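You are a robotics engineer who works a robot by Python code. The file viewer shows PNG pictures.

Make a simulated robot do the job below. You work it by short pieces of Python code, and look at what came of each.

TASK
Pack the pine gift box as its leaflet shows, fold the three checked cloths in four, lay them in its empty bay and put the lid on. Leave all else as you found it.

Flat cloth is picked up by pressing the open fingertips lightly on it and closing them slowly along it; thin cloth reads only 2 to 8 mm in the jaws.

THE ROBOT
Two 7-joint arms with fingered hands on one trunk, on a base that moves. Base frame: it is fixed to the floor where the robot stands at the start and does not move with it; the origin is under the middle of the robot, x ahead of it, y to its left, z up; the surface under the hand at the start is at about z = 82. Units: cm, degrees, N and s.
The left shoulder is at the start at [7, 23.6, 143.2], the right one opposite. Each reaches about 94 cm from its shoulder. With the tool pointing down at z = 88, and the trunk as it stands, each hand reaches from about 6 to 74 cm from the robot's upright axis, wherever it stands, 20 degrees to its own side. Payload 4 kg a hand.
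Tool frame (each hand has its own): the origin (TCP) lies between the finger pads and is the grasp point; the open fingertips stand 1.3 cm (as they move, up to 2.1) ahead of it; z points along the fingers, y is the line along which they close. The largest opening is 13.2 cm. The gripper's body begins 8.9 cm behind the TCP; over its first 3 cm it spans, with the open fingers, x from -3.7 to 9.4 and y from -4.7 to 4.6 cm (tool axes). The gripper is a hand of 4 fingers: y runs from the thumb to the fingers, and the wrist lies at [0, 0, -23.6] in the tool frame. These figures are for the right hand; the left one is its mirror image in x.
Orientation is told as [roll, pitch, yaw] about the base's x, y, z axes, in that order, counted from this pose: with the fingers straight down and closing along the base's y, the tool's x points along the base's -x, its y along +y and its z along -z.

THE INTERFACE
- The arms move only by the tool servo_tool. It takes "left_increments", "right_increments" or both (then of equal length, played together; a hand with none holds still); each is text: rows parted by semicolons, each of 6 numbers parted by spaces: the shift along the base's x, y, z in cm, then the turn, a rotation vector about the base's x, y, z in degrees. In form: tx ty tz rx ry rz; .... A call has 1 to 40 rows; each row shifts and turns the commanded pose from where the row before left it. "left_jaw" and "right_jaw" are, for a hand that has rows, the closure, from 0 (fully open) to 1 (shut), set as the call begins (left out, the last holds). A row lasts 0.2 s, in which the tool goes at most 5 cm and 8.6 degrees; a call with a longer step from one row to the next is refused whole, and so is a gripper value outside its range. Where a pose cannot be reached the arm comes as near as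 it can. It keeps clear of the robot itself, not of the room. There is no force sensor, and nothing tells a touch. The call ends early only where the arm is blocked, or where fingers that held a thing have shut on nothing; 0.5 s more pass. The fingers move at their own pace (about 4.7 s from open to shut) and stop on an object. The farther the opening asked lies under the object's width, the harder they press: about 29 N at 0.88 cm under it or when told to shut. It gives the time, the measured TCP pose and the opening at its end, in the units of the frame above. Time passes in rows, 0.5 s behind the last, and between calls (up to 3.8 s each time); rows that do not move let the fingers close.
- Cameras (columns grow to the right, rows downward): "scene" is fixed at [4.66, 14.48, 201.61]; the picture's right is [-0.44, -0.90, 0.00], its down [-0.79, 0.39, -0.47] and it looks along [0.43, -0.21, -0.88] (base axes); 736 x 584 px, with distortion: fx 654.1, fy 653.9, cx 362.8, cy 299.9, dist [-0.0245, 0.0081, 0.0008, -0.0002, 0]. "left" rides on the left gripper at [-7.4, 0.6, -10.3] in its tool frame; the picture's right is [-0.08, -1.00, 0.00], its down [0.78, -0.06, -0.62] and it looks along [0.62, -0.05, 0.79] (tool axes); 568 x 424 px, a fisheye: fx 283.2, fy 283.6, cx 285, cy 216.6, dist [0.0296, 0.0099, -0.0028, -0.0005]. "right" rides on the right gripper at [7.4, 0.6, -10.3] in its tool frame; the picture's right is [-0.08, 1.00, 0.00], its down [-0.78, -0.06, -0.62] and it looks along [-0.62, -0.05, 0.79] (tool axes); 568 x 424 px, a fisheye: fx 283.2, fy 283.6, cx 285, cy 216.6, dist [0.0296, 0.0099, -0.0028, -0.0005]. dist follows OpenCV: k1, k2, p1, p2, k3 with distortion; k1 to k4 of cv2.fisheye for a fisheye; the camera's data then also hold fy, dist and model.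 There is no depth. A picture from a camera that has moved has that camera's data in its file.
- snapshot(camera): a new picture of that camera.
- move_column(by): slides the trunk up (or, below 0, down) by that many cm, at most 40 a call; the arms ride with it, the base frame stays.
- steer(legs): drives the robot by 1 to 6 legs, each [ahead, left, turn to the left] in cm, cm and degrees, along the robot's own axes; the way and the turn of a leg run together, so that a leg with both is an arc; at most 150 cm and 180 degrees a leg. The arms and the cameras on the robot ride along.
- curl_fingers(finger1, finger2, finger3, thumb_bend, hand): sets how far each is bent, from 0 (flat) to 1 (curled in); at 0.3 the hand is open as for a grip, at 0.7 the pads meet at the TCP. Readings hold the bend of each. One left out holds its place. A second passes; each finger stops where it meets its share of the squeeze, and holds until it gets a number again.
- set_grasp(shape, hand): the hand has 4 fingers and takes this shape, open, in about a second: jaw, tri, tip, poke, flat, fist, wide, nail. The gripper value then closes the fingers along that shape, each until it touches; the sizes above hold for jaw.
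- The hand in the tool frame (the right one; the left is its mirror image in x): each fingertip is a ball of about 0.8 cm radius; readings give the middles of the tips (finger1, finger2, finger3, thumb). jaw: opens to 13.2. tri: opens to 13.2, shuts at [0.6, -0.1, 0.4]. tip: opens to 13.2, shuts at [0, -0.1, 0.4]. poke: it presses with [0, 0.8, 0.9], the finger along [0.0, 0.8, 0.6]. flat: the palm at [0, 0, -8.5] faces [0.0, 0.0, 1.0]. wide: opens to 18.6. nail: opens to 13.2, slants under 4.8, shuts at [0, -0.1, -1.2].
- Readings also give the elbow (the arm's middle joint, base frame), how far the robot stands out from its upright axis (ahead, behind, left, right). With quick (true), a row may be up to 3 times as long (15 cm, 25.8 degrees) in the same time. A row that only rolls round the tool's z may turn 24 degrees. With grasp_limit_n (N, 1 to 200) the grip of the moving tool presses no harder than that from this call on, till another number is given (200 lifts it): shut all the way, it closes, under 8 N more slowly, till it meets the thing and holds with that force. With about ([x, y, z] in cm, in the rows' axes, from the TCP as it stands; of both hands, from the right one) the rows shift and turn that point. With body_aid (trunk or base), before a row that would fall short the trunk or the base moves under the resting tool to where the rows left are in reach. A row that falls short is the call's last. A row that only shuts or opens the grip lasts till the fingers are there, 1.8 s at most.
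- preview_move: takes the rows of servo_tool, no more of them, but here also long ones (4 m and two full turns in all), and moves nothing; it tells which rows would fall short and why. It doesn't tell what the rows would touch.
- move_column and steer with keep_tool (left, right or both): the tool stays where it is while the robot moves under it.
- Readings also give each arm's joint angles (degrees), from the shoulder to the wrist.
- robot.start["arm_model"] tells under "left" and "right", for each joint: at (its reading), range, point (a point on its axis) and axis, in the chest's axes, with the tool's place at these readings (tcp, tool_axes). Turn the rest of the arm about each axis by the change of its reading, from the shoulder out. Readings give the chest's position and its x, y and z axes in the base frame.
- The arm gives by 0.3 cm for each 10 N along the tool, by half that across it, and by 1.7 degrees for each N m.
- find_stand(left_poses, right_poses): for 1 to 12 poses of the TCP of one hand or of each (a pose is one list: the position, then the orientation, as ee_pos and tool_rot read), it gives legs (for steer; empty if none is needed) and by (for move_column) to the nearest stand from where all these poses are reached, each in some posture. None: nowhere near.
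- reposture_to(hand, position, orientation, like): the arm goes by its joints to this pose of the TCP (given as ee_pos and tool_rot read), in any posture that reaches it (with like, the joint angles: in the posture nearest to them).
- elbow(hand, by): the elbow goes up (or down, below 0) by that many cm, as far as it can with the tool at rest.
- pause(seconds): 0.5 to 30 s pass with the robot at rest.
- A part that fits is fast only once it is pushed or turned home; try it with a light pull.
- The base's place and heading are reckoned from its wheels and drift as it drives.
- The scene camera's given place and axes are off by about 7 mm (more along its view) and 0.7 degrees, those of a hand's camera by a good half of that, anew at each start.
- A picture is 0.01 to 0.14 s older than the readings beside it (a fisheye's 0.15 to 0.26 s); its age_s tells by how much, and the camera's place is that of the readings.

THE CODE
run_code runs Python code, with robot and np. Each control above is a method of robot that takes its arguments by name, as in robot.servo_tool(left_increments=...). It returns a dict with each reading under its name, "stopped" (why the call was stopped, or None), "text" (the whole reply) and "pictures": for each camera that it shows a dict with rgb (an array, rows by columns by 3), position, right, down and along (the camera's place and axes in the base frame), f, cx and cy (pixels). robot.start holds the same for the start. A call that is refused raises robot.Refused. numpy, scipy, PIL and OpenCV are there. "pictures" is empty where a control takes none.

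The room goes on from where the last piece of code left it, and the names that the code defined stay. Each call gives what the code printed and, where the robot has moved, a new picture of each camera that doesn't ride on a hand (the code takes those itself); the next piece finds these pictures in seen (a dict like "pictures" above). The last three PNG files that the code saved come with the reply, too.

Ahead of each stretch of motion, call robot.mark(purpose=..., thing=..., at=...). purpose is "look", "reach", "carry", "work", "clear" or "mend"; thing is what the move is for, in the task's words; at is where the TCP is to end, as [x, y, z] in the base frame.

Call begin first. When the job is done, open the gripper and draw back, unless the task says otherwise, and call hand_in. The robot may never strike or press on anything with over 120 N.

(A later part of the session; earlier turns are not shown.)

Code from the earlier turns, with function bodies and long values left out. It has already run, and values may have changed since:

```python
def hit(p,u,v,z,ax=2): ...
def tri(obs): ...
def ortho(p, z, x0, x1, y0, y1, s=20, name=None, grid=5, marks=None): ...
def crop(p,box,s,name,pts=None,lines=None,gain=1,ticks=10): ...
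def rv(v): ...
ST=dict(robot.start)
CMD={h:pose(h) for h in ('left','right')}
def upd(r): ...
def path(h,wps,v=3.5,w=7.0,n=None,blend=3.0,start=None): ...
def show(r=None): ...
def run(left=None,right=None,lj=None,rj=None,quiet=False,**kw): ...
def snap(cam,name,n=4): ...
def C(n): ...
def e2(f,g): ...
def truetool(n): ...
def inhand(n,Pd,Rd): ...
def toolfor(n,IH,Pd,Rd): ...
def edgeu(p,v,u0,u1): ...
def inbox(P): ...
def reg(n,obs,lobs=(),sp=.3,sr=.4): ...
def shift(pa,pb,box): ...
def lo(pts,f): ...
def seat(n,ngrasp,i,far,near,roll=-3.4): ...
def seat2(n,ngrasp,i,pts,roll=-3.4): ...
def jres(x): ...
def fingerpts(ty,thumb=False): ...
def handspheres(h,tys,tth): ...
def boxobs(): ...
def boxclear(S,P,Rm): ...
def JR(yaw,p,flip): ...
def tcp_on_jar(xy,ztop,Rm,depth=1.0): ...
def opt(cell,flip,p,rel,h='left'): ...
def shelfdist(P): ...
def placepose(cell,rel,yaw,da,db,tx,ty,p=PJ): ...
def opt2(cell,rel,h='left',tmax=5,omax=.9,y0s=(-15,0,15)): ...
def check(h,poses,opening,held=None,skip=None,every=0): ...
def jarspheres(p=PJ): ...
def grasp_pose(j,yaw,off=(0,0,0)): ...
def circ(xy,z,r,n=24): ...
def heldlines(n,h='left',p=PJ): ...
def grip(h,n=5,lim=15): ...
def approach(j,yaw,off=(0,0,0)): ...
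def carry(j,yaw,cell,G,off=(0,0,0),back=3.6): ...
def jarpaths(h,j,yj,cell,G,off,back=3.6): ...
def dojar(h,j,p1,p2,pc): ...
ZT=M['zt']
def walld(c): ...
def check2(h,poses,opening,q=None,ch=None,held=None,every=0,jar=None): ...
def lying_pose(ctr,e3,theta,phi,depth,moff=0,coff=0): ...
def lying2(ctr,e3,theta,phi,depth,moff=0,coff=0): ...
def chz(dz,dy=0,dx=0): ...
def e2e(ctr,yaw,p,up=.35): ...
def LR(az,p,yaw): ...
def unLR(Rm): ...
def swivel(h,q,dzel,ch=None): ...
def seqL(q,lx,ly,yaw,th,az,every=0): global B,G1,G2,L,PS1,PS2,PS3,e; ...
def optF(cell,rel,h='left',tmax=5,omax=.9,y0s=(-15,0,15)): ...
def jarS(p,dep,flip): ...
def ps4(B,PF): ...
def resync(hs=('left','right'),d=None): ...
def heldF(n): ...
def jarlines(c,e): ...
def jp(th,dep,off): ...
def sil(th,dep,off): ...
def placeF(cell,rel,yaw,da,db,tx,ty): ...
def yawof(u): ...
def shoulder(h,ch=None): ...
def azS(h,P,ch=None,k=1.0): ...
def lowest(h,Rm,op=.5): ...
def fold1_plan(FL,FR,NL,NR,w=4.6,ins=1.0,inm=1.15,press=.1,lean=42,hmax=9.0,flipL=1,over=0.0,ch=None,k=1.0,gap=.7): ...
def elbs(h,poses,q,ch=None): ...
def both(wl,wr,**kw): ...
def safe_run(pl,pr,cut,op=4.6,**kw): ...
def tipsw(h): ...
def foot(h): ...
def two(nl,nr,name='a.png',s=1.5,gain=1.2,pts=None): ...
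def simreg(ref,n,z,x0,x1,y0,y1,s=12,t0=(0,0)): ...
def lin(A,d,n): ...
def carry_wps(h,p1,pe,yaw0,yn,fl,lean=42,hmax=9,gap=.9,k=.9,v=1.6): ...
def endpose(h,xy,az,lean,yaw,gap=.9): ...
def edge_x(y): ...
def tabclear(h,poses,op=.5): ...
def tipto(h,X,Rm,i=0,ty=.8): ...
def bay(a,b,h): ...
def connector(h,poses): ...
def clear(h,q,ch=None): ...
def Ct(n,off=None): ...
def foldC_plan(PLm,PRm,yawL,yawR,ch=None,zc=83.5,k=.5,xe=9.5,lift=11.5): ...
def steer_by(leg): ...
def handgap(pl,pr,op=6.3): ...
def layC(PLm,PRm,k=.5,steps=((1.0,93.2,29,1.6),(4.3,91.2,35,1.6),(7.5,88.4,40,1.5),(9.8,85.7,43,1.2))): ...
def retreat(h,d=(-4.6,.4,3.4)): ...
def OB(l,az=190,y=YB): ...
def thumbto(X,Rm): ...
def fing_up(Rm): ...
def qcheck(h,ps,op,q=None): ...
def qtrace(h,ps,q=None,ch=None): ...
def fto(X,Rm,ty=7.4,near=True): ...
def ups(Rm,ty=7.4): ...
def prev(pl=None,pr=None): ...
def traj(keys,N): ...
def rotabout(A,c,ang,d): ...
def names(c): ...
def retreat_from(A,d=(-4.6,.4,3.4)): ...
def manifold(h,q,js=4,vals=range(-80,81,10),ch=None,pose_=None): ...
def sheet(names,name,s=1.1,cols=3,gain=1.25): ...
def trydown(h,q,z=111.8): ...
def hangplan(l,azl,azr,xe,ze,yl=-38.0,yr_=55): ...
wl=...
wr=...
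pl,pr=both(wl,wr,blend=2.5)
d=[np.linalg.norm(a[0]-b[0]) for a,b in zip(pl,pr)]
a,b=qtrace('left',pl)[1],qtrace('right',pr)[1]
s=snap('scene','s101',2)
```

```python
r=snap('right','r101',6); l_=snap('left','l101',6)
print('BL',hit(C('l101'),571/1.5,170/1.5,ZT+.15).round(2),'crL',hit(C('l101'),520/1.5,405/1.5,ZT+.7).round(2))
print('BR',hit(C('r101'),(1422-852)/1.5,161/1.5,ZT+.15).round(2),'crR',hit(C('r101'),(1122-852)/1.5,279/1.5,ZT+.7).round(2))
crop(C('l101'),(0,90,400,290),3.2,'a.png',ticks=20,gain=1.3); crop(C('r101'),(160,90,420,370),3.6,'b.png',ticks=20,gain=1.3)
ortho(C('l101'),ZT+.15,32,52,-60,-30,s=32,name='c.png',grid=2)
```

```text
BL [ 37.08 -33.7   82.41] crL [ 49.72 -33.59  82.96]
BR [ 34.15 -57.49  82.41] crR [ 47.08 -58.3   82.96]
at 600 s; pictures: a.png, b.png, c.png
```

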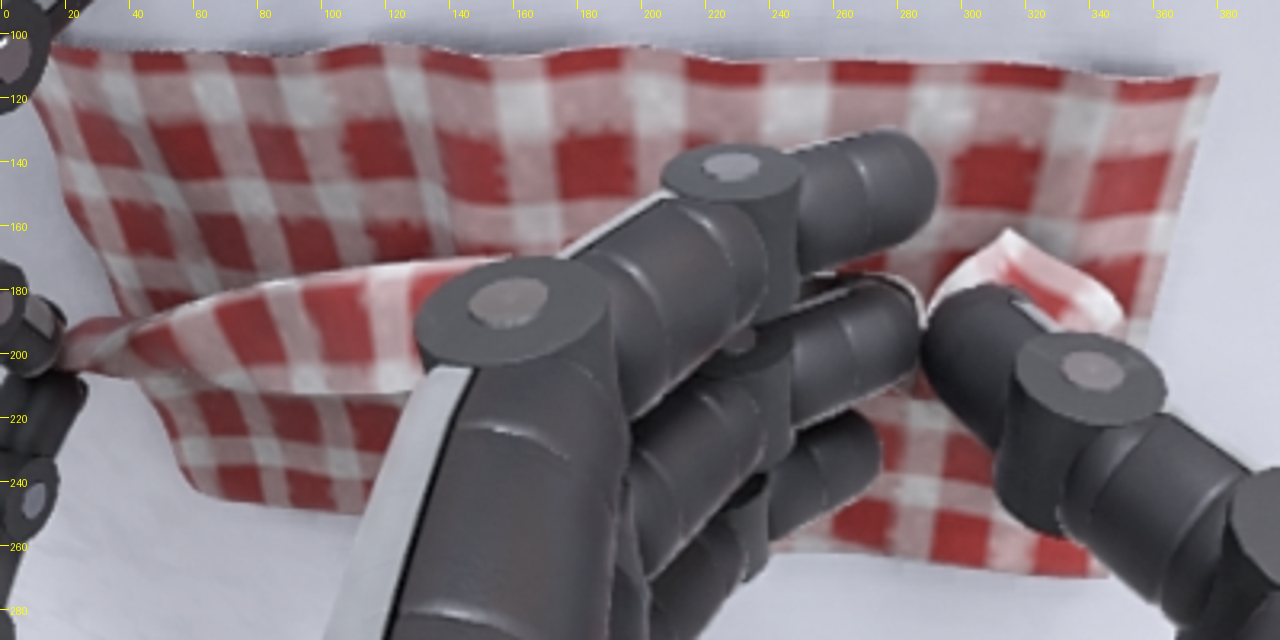

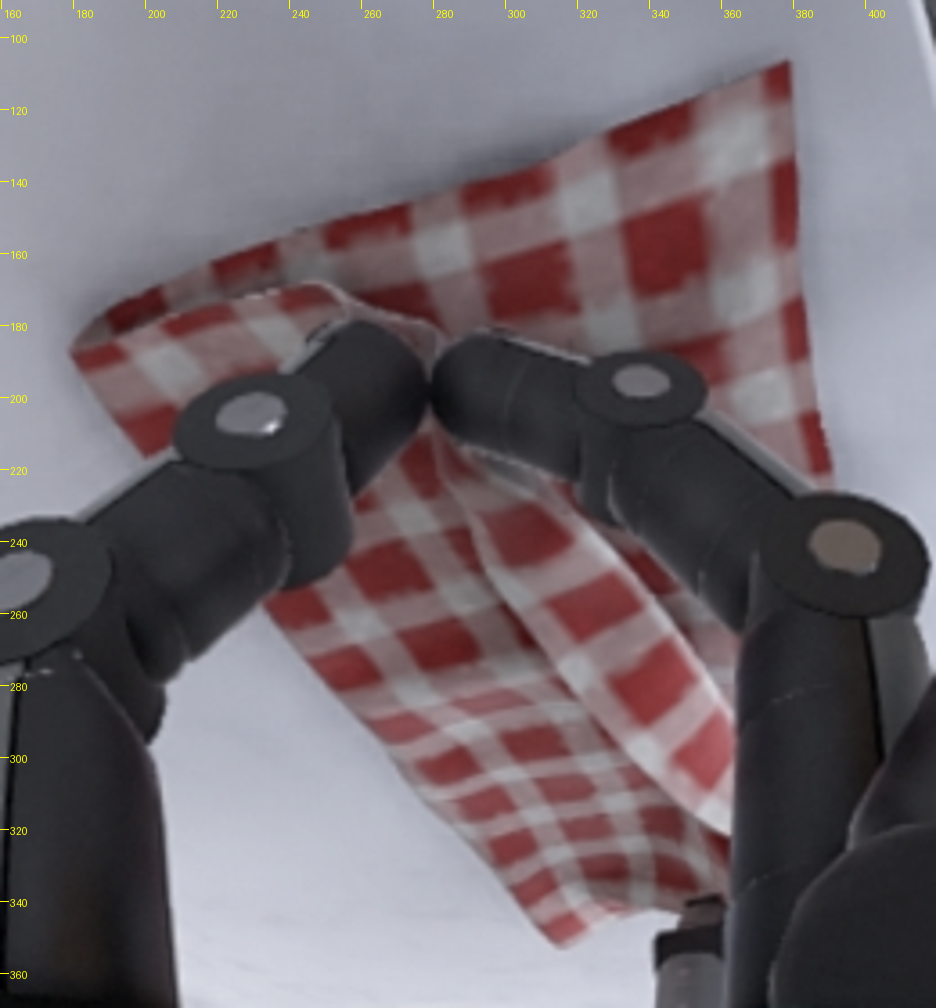

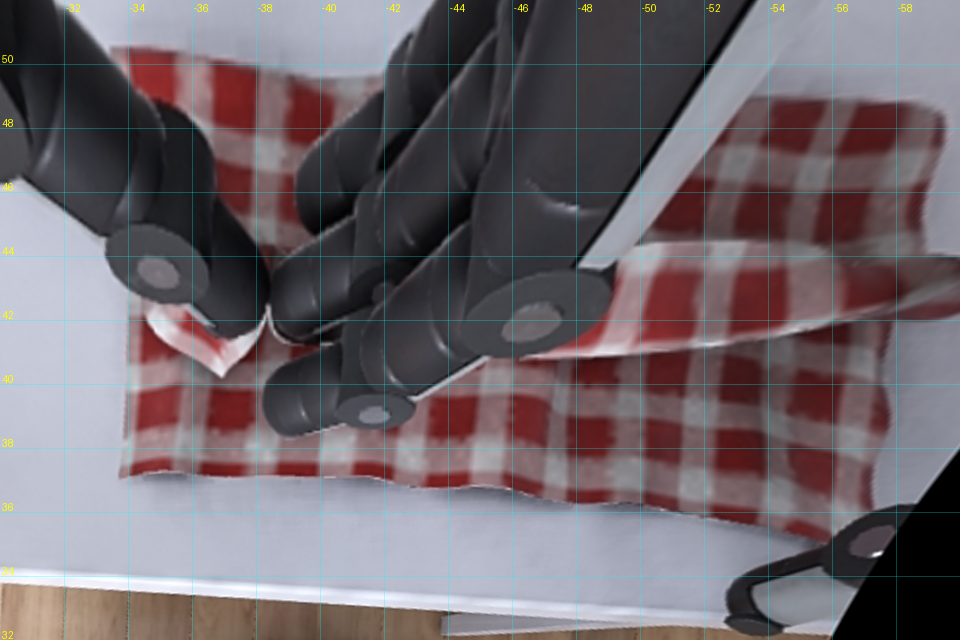

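```python
s=snap('scene','s101',8)
crop(C('r101'),(220,190,370,360),6.5,'a.png',ticks=10,gain=1.3); crop(C('l101'),(0,150,180,260),7,'b.png',ticks=10,gain=1.4); crop(s,(475,280,625,375),8,'c.png',ticks=10,gain=1.2)
```

```text
at 600 s; pictures: a.png, b.png, c.png
```

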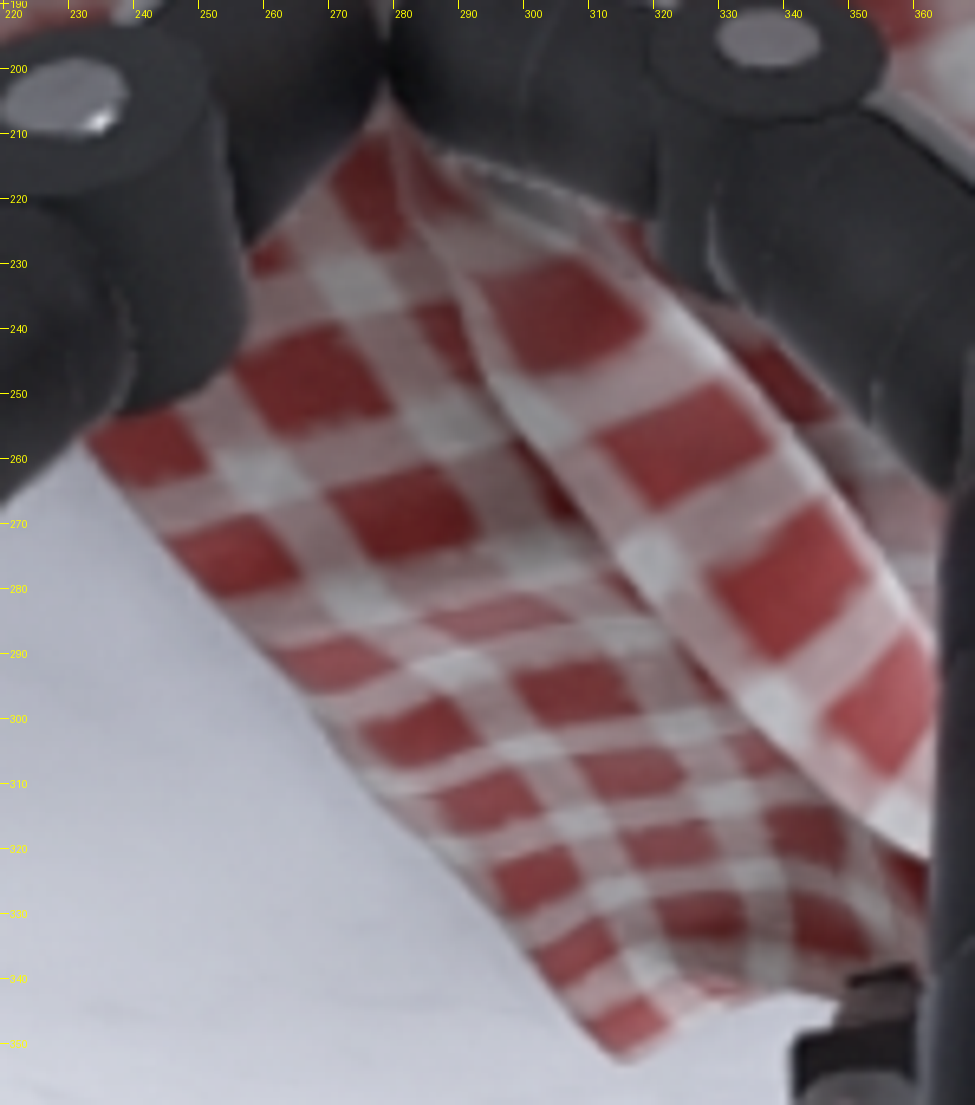

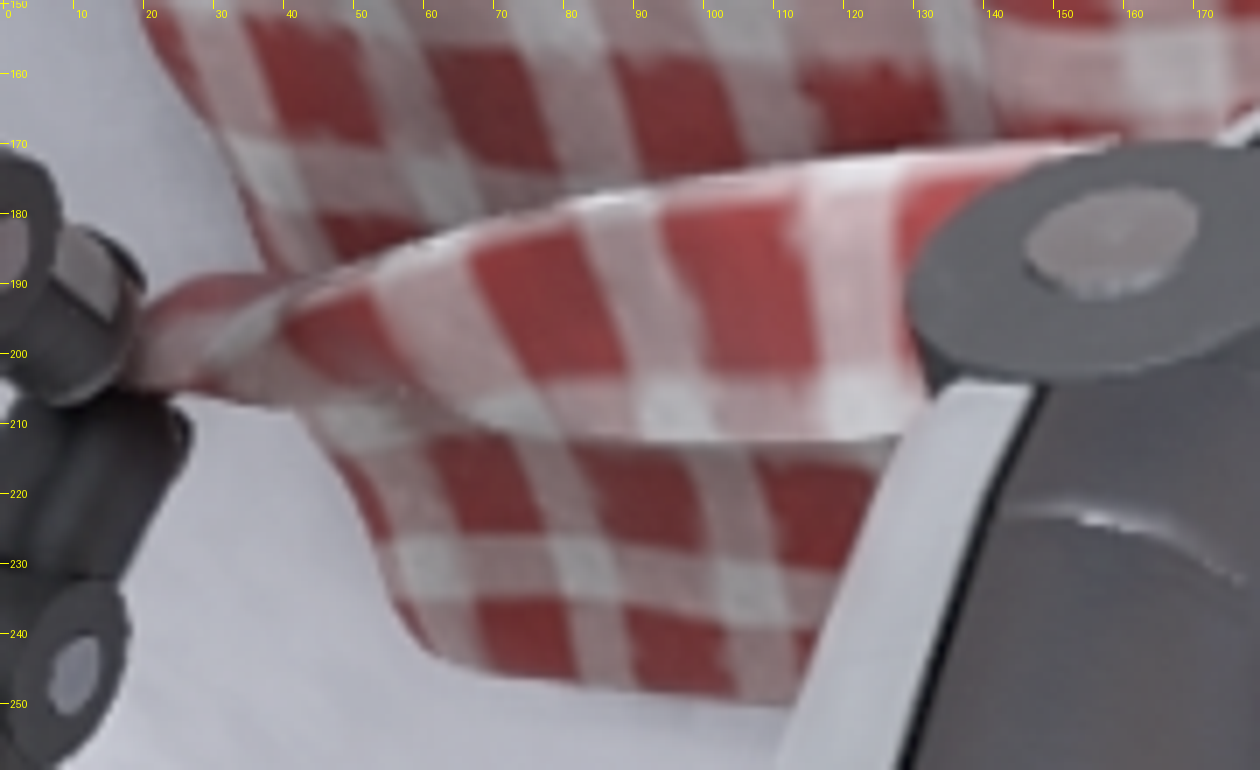

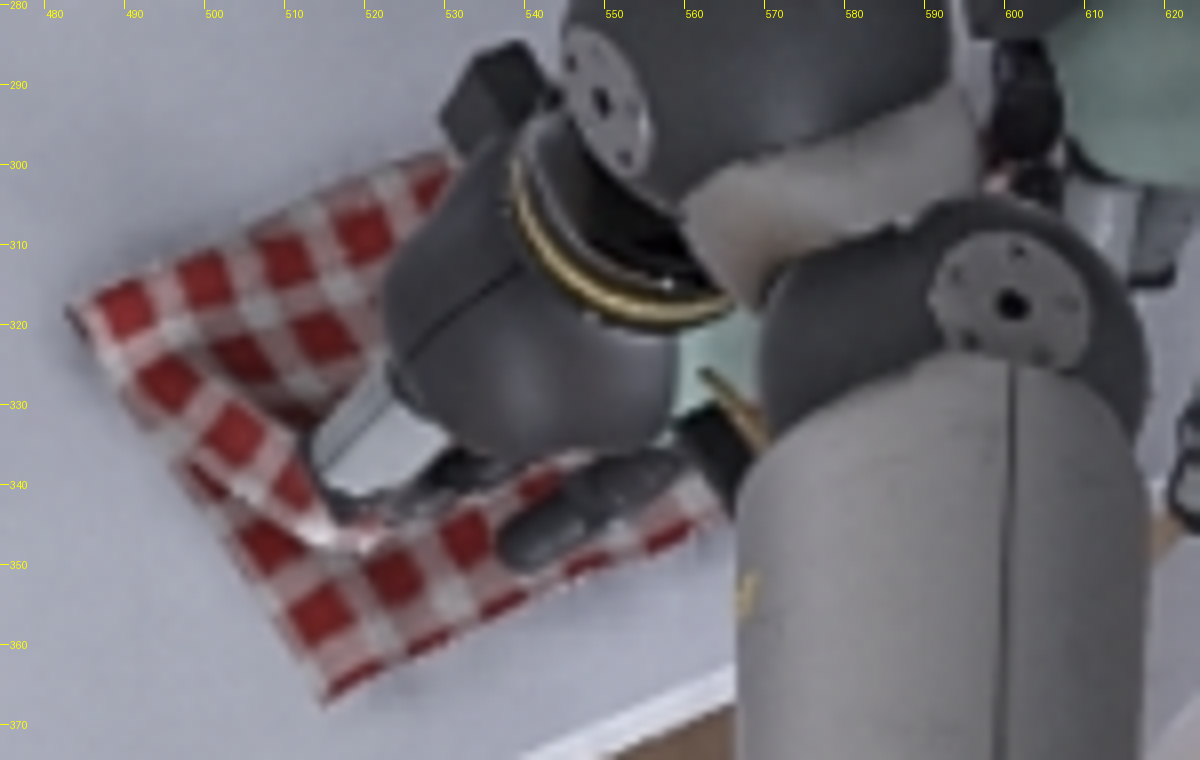

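```python
wl=[([38.5,-38.7,85.0],LR(168,2,-186),.8),([38.15,-38.7,83.8],LR(168,0,-186),.6)]
wr=[([38.2,-56.9,85.2],LR(160,6,70),.85),([37.4,-57.0,84.4],LR(155,5,72),.55)]
pl,pr=both(wl,wr,blend=2); d=[np.linalg.norm(a[0]-b[0]) for a,b in zip(pl,pr)]
a,b=qtrace('left',pl)[1],qtrace('right',pr)[1]
print(len(pl),round(max(d),1),handgap(pl,pr,1),'\n  ',a,'\n  ',b); print(prev(pl,pr))
assert min(a['lim'],b['lim'])>6
run(left=pl,right=pr)
r=snap('right','r102',3); l_=snap('left','l102',3); two('l102','r102','a.png')
```

```text
7 18.3 (np.float64(6.7), 4) 
   {'q2min': 3, 'lim': 24, 'shelf': 9.6, 'ik': np.float64(0.0), 'end': [-4, 3, -36, 96, 32, -91, -92]} 
   {'q2min': 7, 'lim': 14, 'shelf': 9.7, 'ik': np.float64(0.0), 'end': [-3, 7, -17, 98, -70, -88, -74]}
every row is in reach
left [ 38.12 -38.43  83.7 ] [-0.6, 0.1, 174.2] open 1.34 err [-0.03  0.27 -0.1 ] 0.6 q [-3.8, 4.1, -36.9, 96.0, 32.1, -90.7, -90.7] elb [7.71, -21.0, 110.2]
right [ 37.33 -56.86  84.44] [-5.3, 0.2, 71.7] open 8.91 err [-0.07  0.14  0.04] 0.6 q [-3.7, 8.1, -18.1, 99.1, -69.9, -86.6, -73.0] elb [8.19, -72.7, 110.4]
t 601.9 base [0.38, -44.87, -0.3] chest [0.69, -45.23, 145.01] stopped None
at 602 s; pictures: scene, a.png
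```

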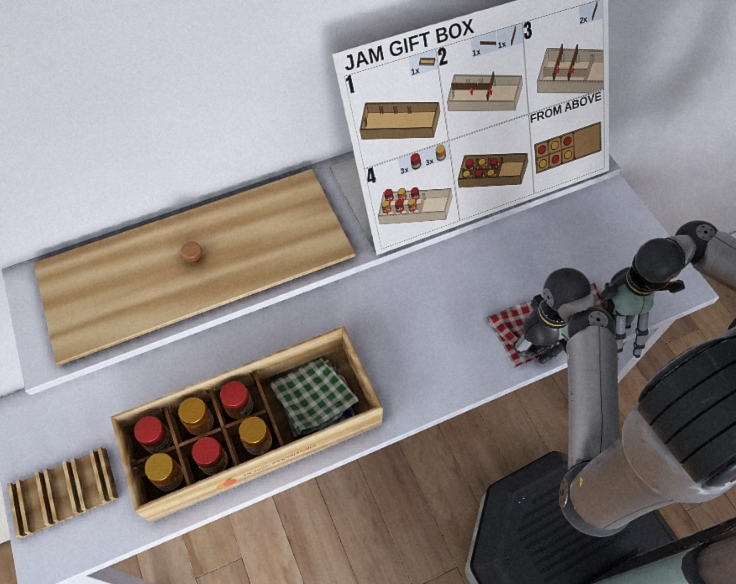

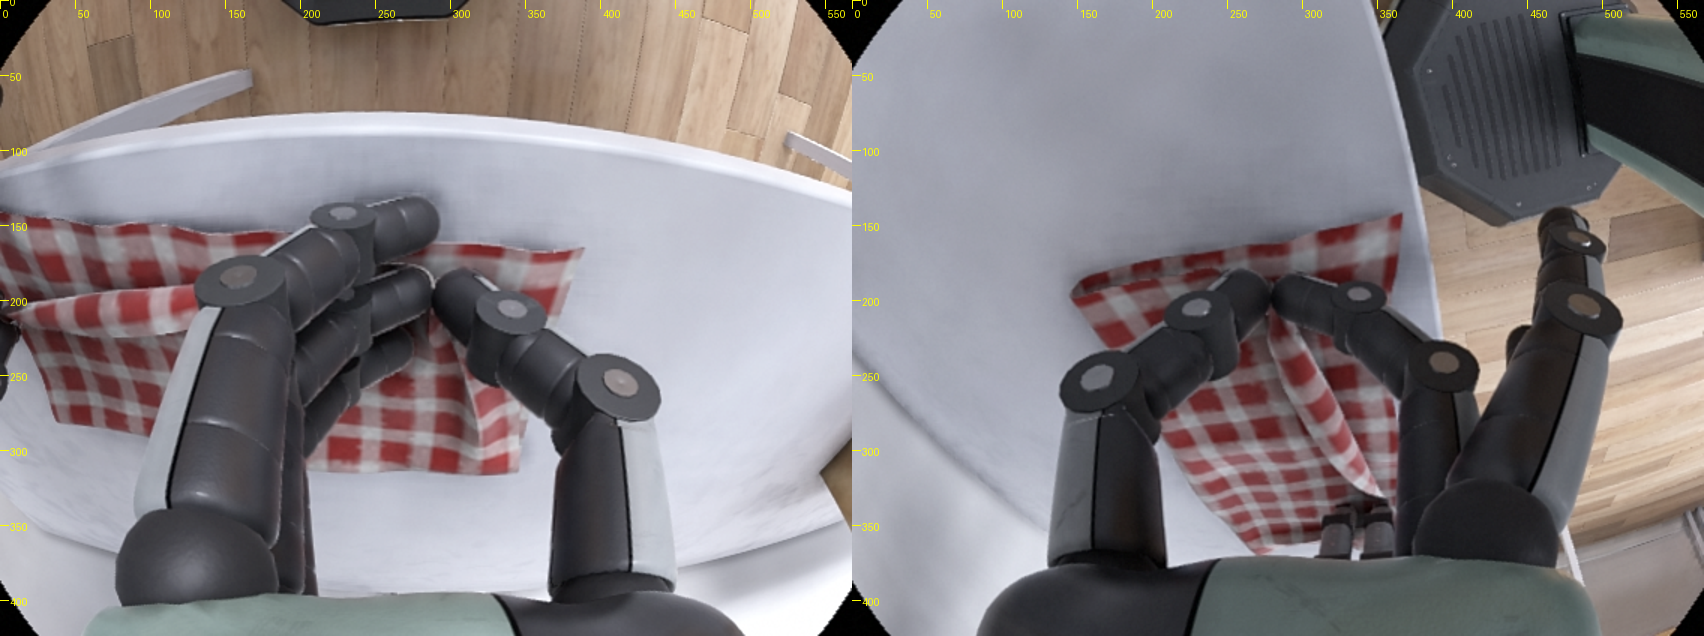

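```python
print('BL',hit(C('l102'),584/1.5,248/1.5,ZT+.15).round(2),'crL',hit(C('l102'),518/1.5,472/1.5,ZT+.7).round(2))
print('BR',hit(C('r102'),(1402-852)/1.5,213/1.5,ZT+.15).round(2),'crR',hit(C('r102'),(1071-852)/1.5,294/1.5,ZT+.7).round(2))
ortho(C('r102'),ZT+.4,30,52,-62,-30,s=32,name='a.png',grid=2); ortho(C('l102'),ZT+.4,30,52,-62,-30,s=32,name='b.png',grid=2)
crop(C('l102'),(0,130,180,300),6,'c.png',ticks=10,gain=1.4)
```

```text
BL [ 37.18 -33.69  82.41] crL [ 49.1  -34.49  82.96]
BR [ 32.72 -57.71  82.41] crR [ 45.2  -59.26  82.96]
at 602 s; pictures: a.png, b.png, c.png
```

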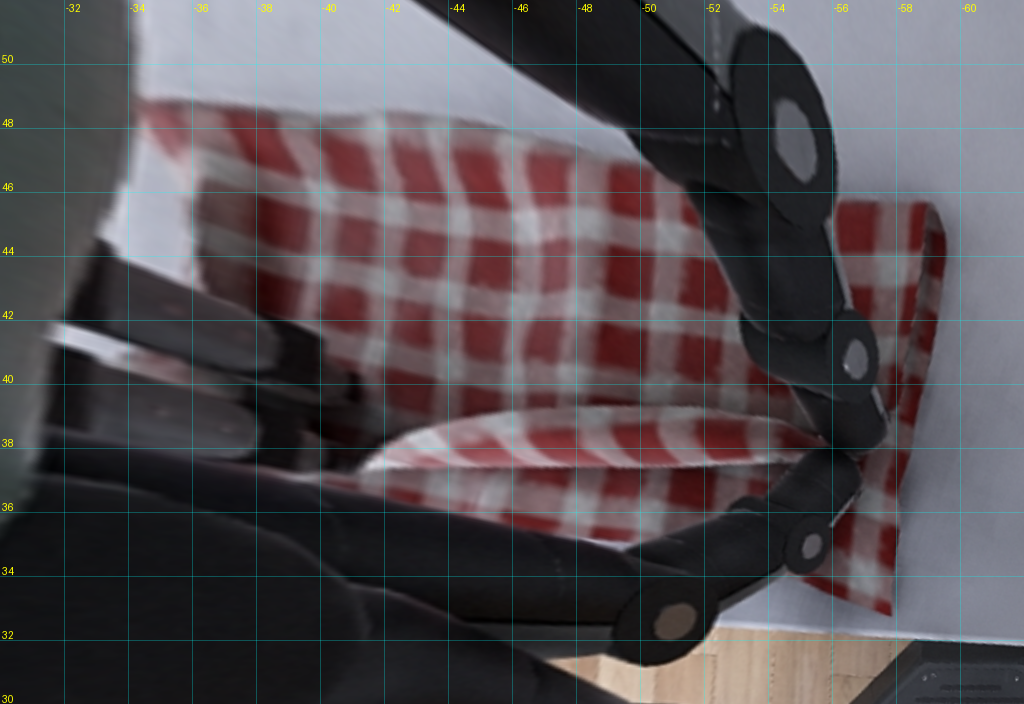

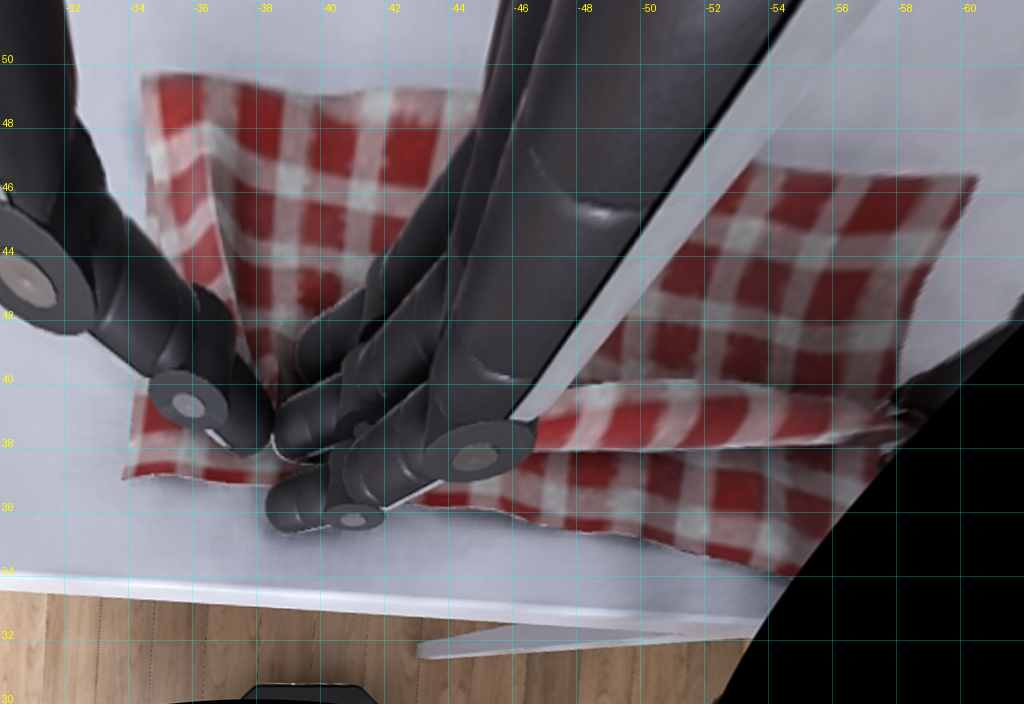

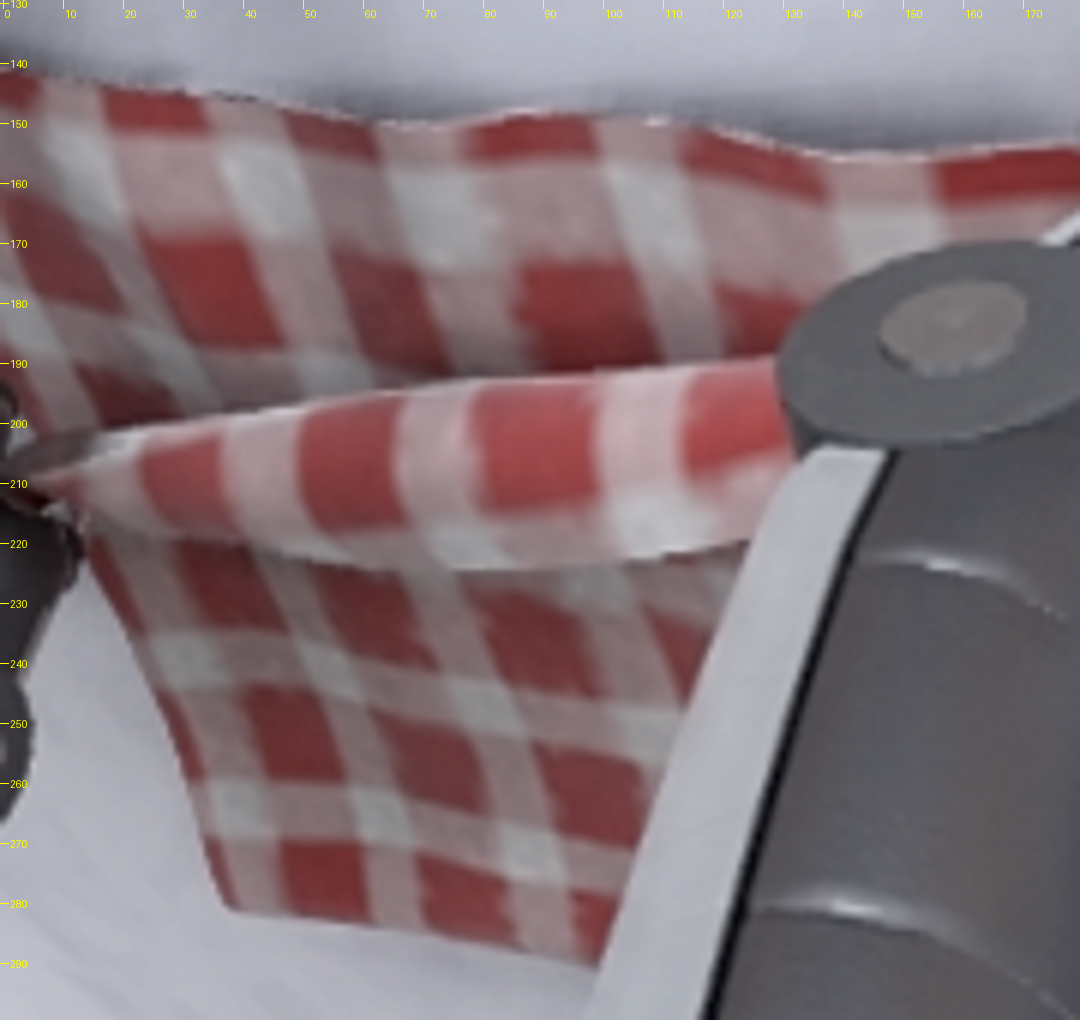

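```python
robot.mark(purpose='clear',thing='red checked cloth',at=[37.6,-57.6,88.0])
upd(robot.curl_fingers(finger2=.56,thumb_bend=.62,hand='right'))
pr=path('right',[([37.5,-57.3,86.0],LR(160,7,70),.9),([37.8,-57.8,88.0],LR(165,10,66),1.2)],blend=2); print(qtrace('right',pr)[1])
run(right=pr)
r=snap('right','r103',3); l_=snap('left','l103',3); two('l103','r103','c.png')
ortho(C('r103'),ZT+.4,30,52,-62,-30,s=32,name='a.png',grid=2); crop(C('l103'),(0,130,180,300),6,'b.png',ticks=10,gain=1.4)
```

```text
{'q2min': 6, 'lim': 14, 'shelf': 11.6, 'ik': np.float64(0.0), 'end': [-7, 7, -15, 107, -69, -91, -71]}
left [ 38.14 -38.44  83.71] [-0.6, 0.1, 174.2] open 1.34 err [-0.01  0.26 -0.09] 0.6 q [-3.8, 4.1, -36.9, 96.0, 32.1, -90.7, -90.8] elb [7.71, -21.0, 110.2]
right [ 37.82 -57.74  88.08] [-10.0, -2.2, 66.1] open 10.08 err [0.02 0.06 0.08] 0.7 q [-8.1, 8.4, -16.0, 108.8, -64.7, -89.2, -73.7] elb [5.5, -72.99, 110.5]
t 605.1 base [0.38, -44.87, -0.3] chest [0.68, -45.24, 145.02] stopped None
at 605 s; pictures: scene, c.png, a.png, b.png
```

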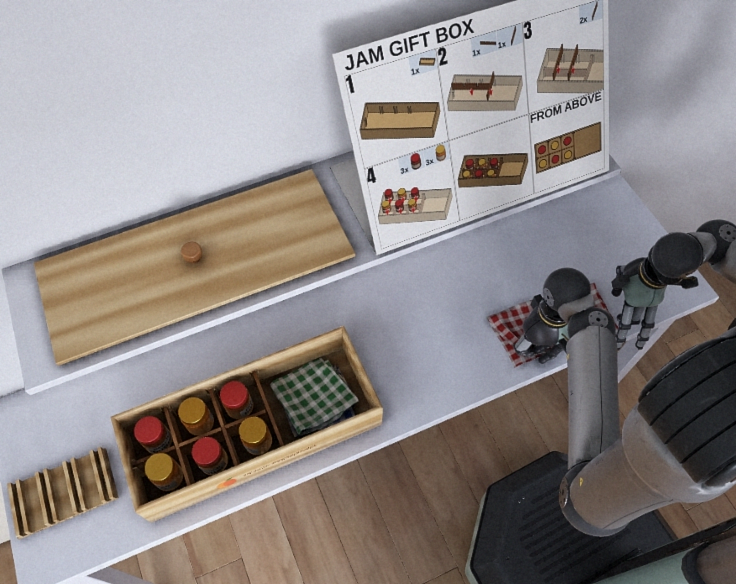

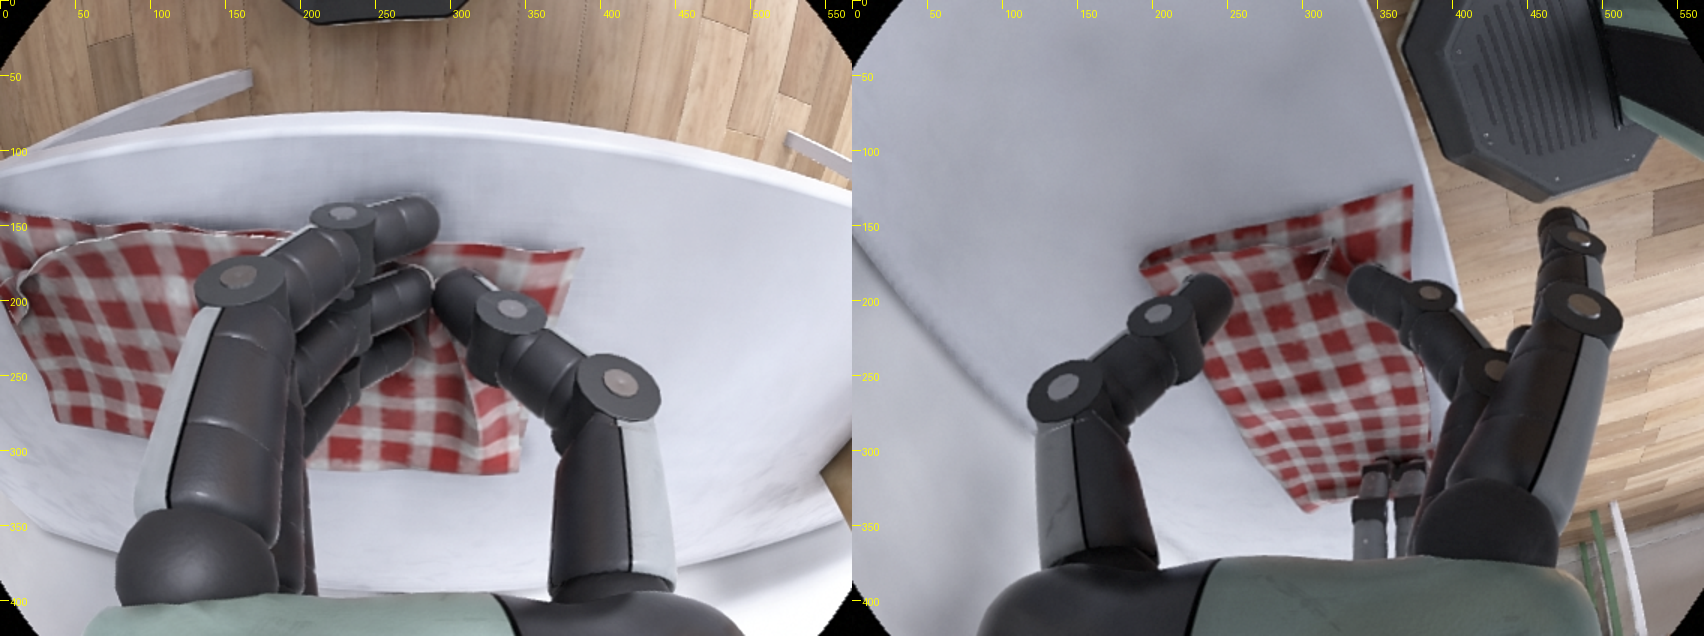

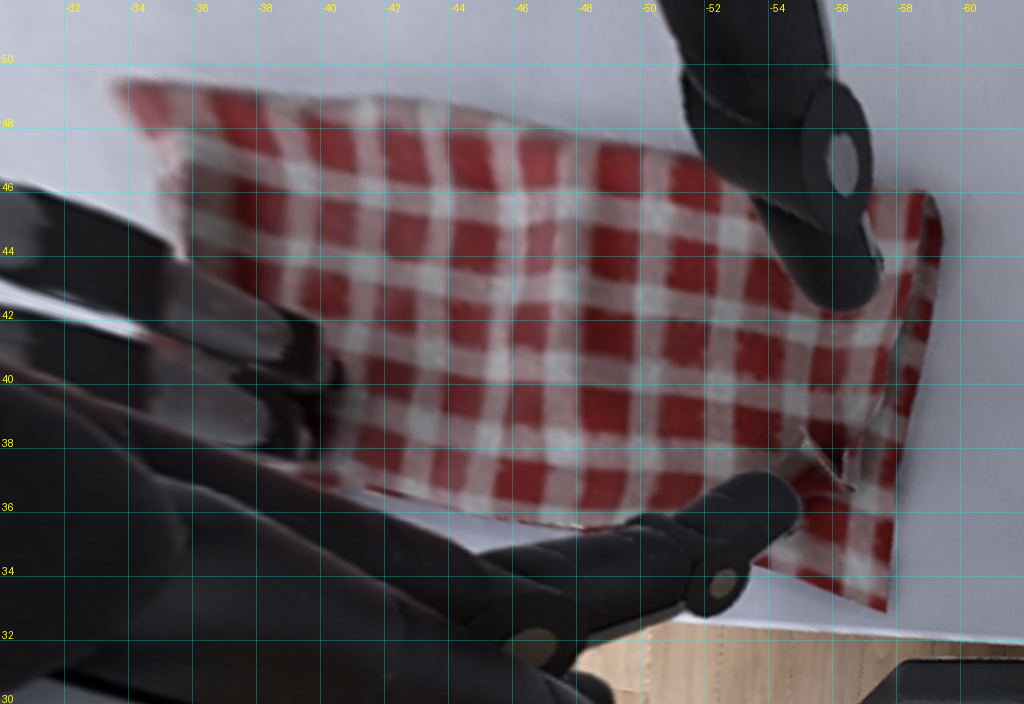

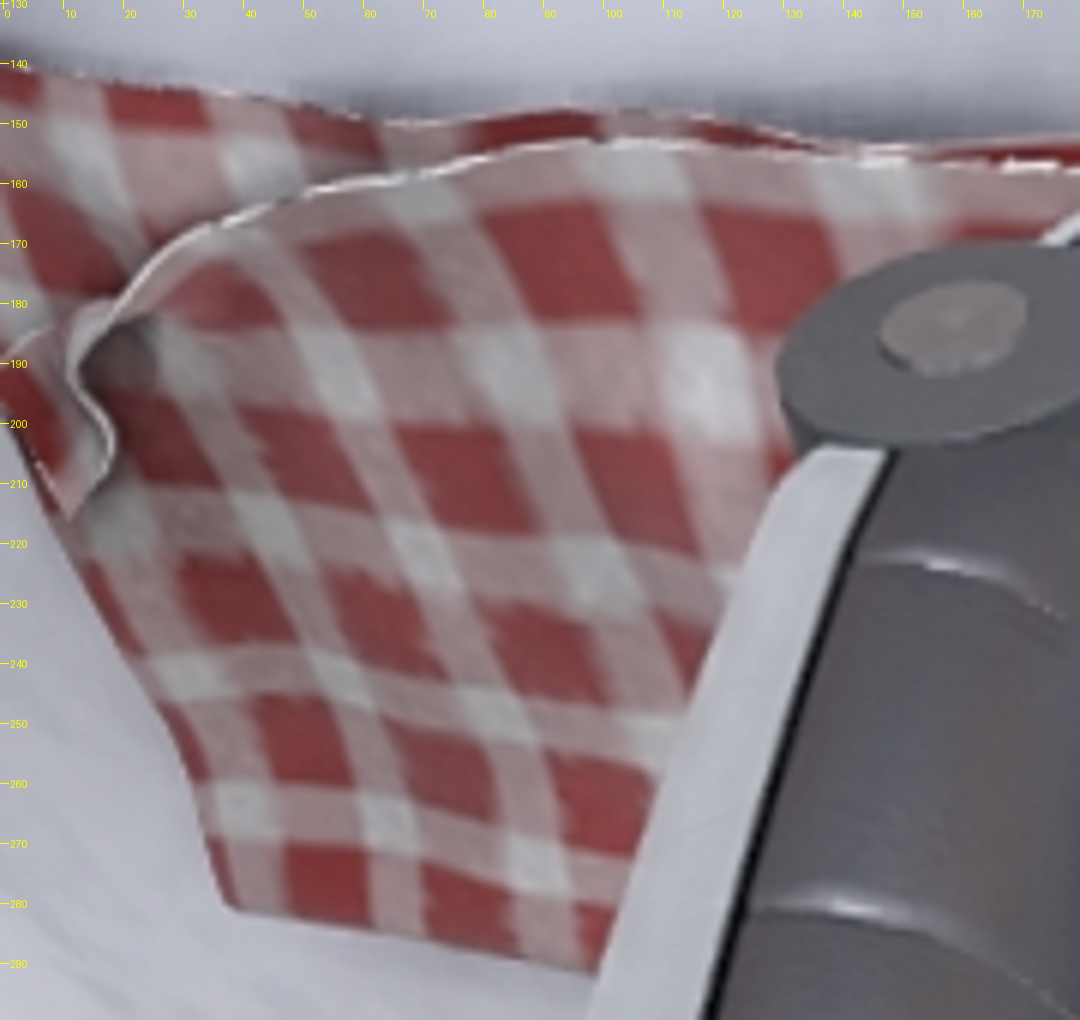

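```python
crop(C('r103'),(270,130,360,220),9,'a.png',ticks=10,gain=1.4)
print(tri([(C('r103'),306,188.7),(C('l103'),11,216)]), tri([(C('r103'),322,160),(C('l103'),0,190)]))
print(ST['right_fingertips'],tipsw('right').round(2))
```

```text
(array([ 38.18, -55.62,  83.9 ]), [0.16, 0.16]) (array([ 36.72, -56.67,  83.02]), [0.19, 0.19])
[[2.28, 9.03, -0.29], [-0.02, 3.09, 0.5], [-2.27, 9.03, -0.29], [0.04, -2.31, 0.3]] [[ 28.74 -56.15  86.71]
 [ 35.14 -56.49  87.05]
 [ 30.58 -52.    86.89]
 [ 39.93 -58.72  88.18]]
at 605 s; pictures: a.png
```

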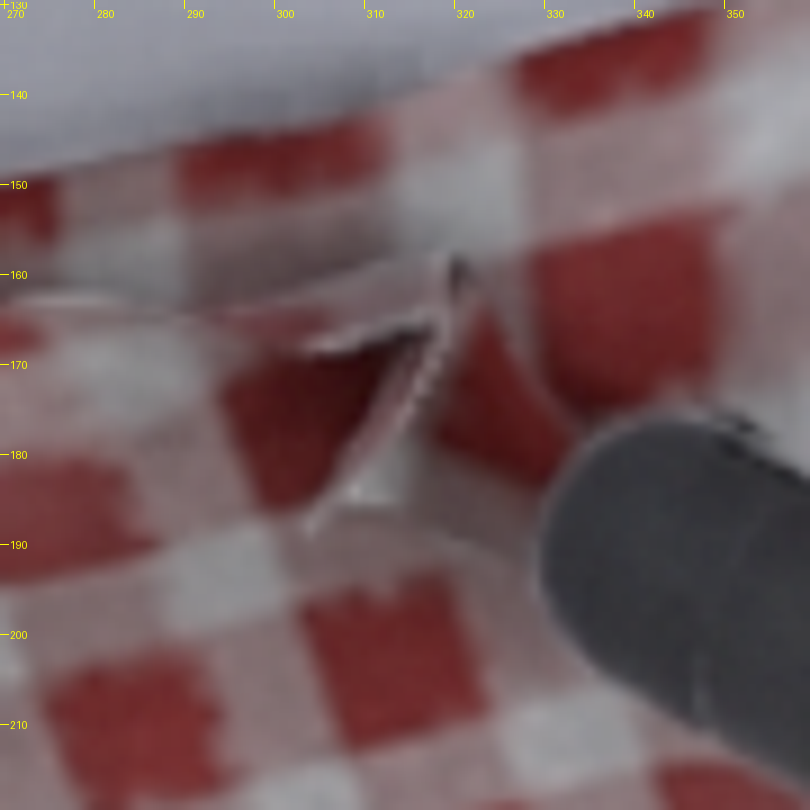

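```python
Rb=LR(95,6,72); th=np.array([0.04,-2.31,0.3])
tp=lambda X:(np.array(X,float)-[0,.12,.05]-Rb@th,Rb)
wps=[tp([40.7,-55.2,85.6])+(1.6,),tp([40.4,-54.9,83.9])+(.9,),tp([38,-55.4,83.8])+(.8,),tp([35.6,-56.1,83.7])+(.8,),tp([34.0,-56.5,83.7])+(.8,),tp([33.8,-56.8,86.5])+(1.2,)]
pr=path('right',wps,blend=1.5); print(len(pr),qtrace('right',pr)[1],handgap([CMD['left']]*len(pr),pr,3),prev(pr=pr))
ft=np.array(ST['right_fingertips']); print([(p+R@ft.T.T.T[:,i]).round(1) for p,R in pr[5:6] for i in range(4)])
```

```text
17 {'q2min': -1, 'lim': 14, 'shelf': 9.0, 'ik': np.float64(0.0), 'end': [-13, -1, -13, 107, -65, -101, -85]} (np.float64(3.2), 4) every row is in reach
[array([ 28.4, -53.7,  84.2]), array([ 34.8, -53.4,  83.4]), array([ 29.8, -49.4,  83.7]), array([ 39.9, -55.1,  83.8])]
at 605 s; pictures: scene
```

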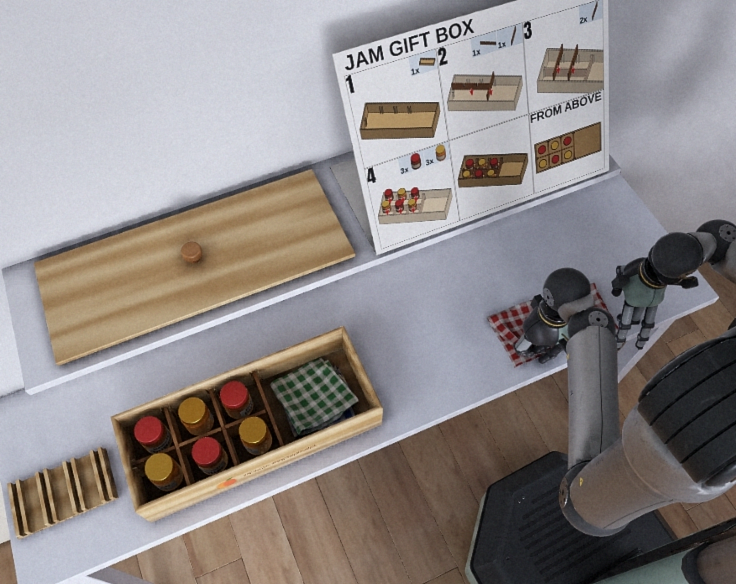

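```python
Rb=LR(162,4.5,72); th=np.array([-0.02,3.09,0.5])
wps=[tp([40.5,-55.2,85.8])+(1.8,),tp([40.4,-54.9,83.9])+(.9,),tp([38,-55.4,83.8])+(.8,),tp([35.6,-56.1,83.7])+(.8,),tp([34.0,-56.5,83.7])+(.8,),tp([34.2,-57.2,86.8])+(1.2,)]
pr=path('right',wps,blend=1.5); a=qtrace('right',pr)[1]; print(len(pr),a,handgap([CMD['left']]*len(pr),pr,3),prev(pr=pr))
print([(p+R@ft[i]).round(1) for p,R in pr[6:7] for i in range(4)])
assert a['lim']>7 and a['q2min']>-7 and a['shelf']>4
robot.mark(purpose='mend',thing='red checked cloth: brush its curled corner flat',at=[float(v) for v in pr[-1][0]])
run(right=pr)
r=snap('right','r104',3); l_=snap('left','l104',3); two('l104','r104','c.png')
ortho(C('r104'),ZT+.4,30,52,-62,-30,s=32,name='a.png',grid=2); crop(C('l104'),(0,130,180,300),6,'b.png',ticks=10,gain=1.4)
```

```text
18 {'q2min': -3, 'lim': 15, 'shelf': 5.8, 'ik': np.float64(0.0), 'end': [-9, -3, -4, 105, -69, -96, -90]} (np.float64(6.4), 5) every row is in reach
[array([ 33.4, -55.5,  84.1]), array([ 39.8, -55.1,  83.8]), array([ 34.8, -51.2,  84.1]), array([ 44.9, -56.9,  84.4])]
left [ 38.12 -38.43  83.68] [-0.6, 0.2, 174.2] open 1.34 err [-0.03  0.27 -0.12] 0.7 q [-3.9, 4.1, -36.9, 96.0, 32.1, -90.6, -90.8] elb [7.59, -21.0, 110.2]
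right [ 37.   -58.21  87.5 ] [-4.6, -0.4, 72.0] open 10.08 err [-0.09  0.07  0.01] 0.4 q [-10.2, -2.6, -4.2, 106.4, -67.9, -95.0, -90.9] elb [4.39, -66.9, 110.4]
t 609.2 base [0.38, -44.87, -0.3] chest [0.68, -45.21, 145.02] stopped None
at 609 s; pictures: scene, c.png, a.png, b.png
```

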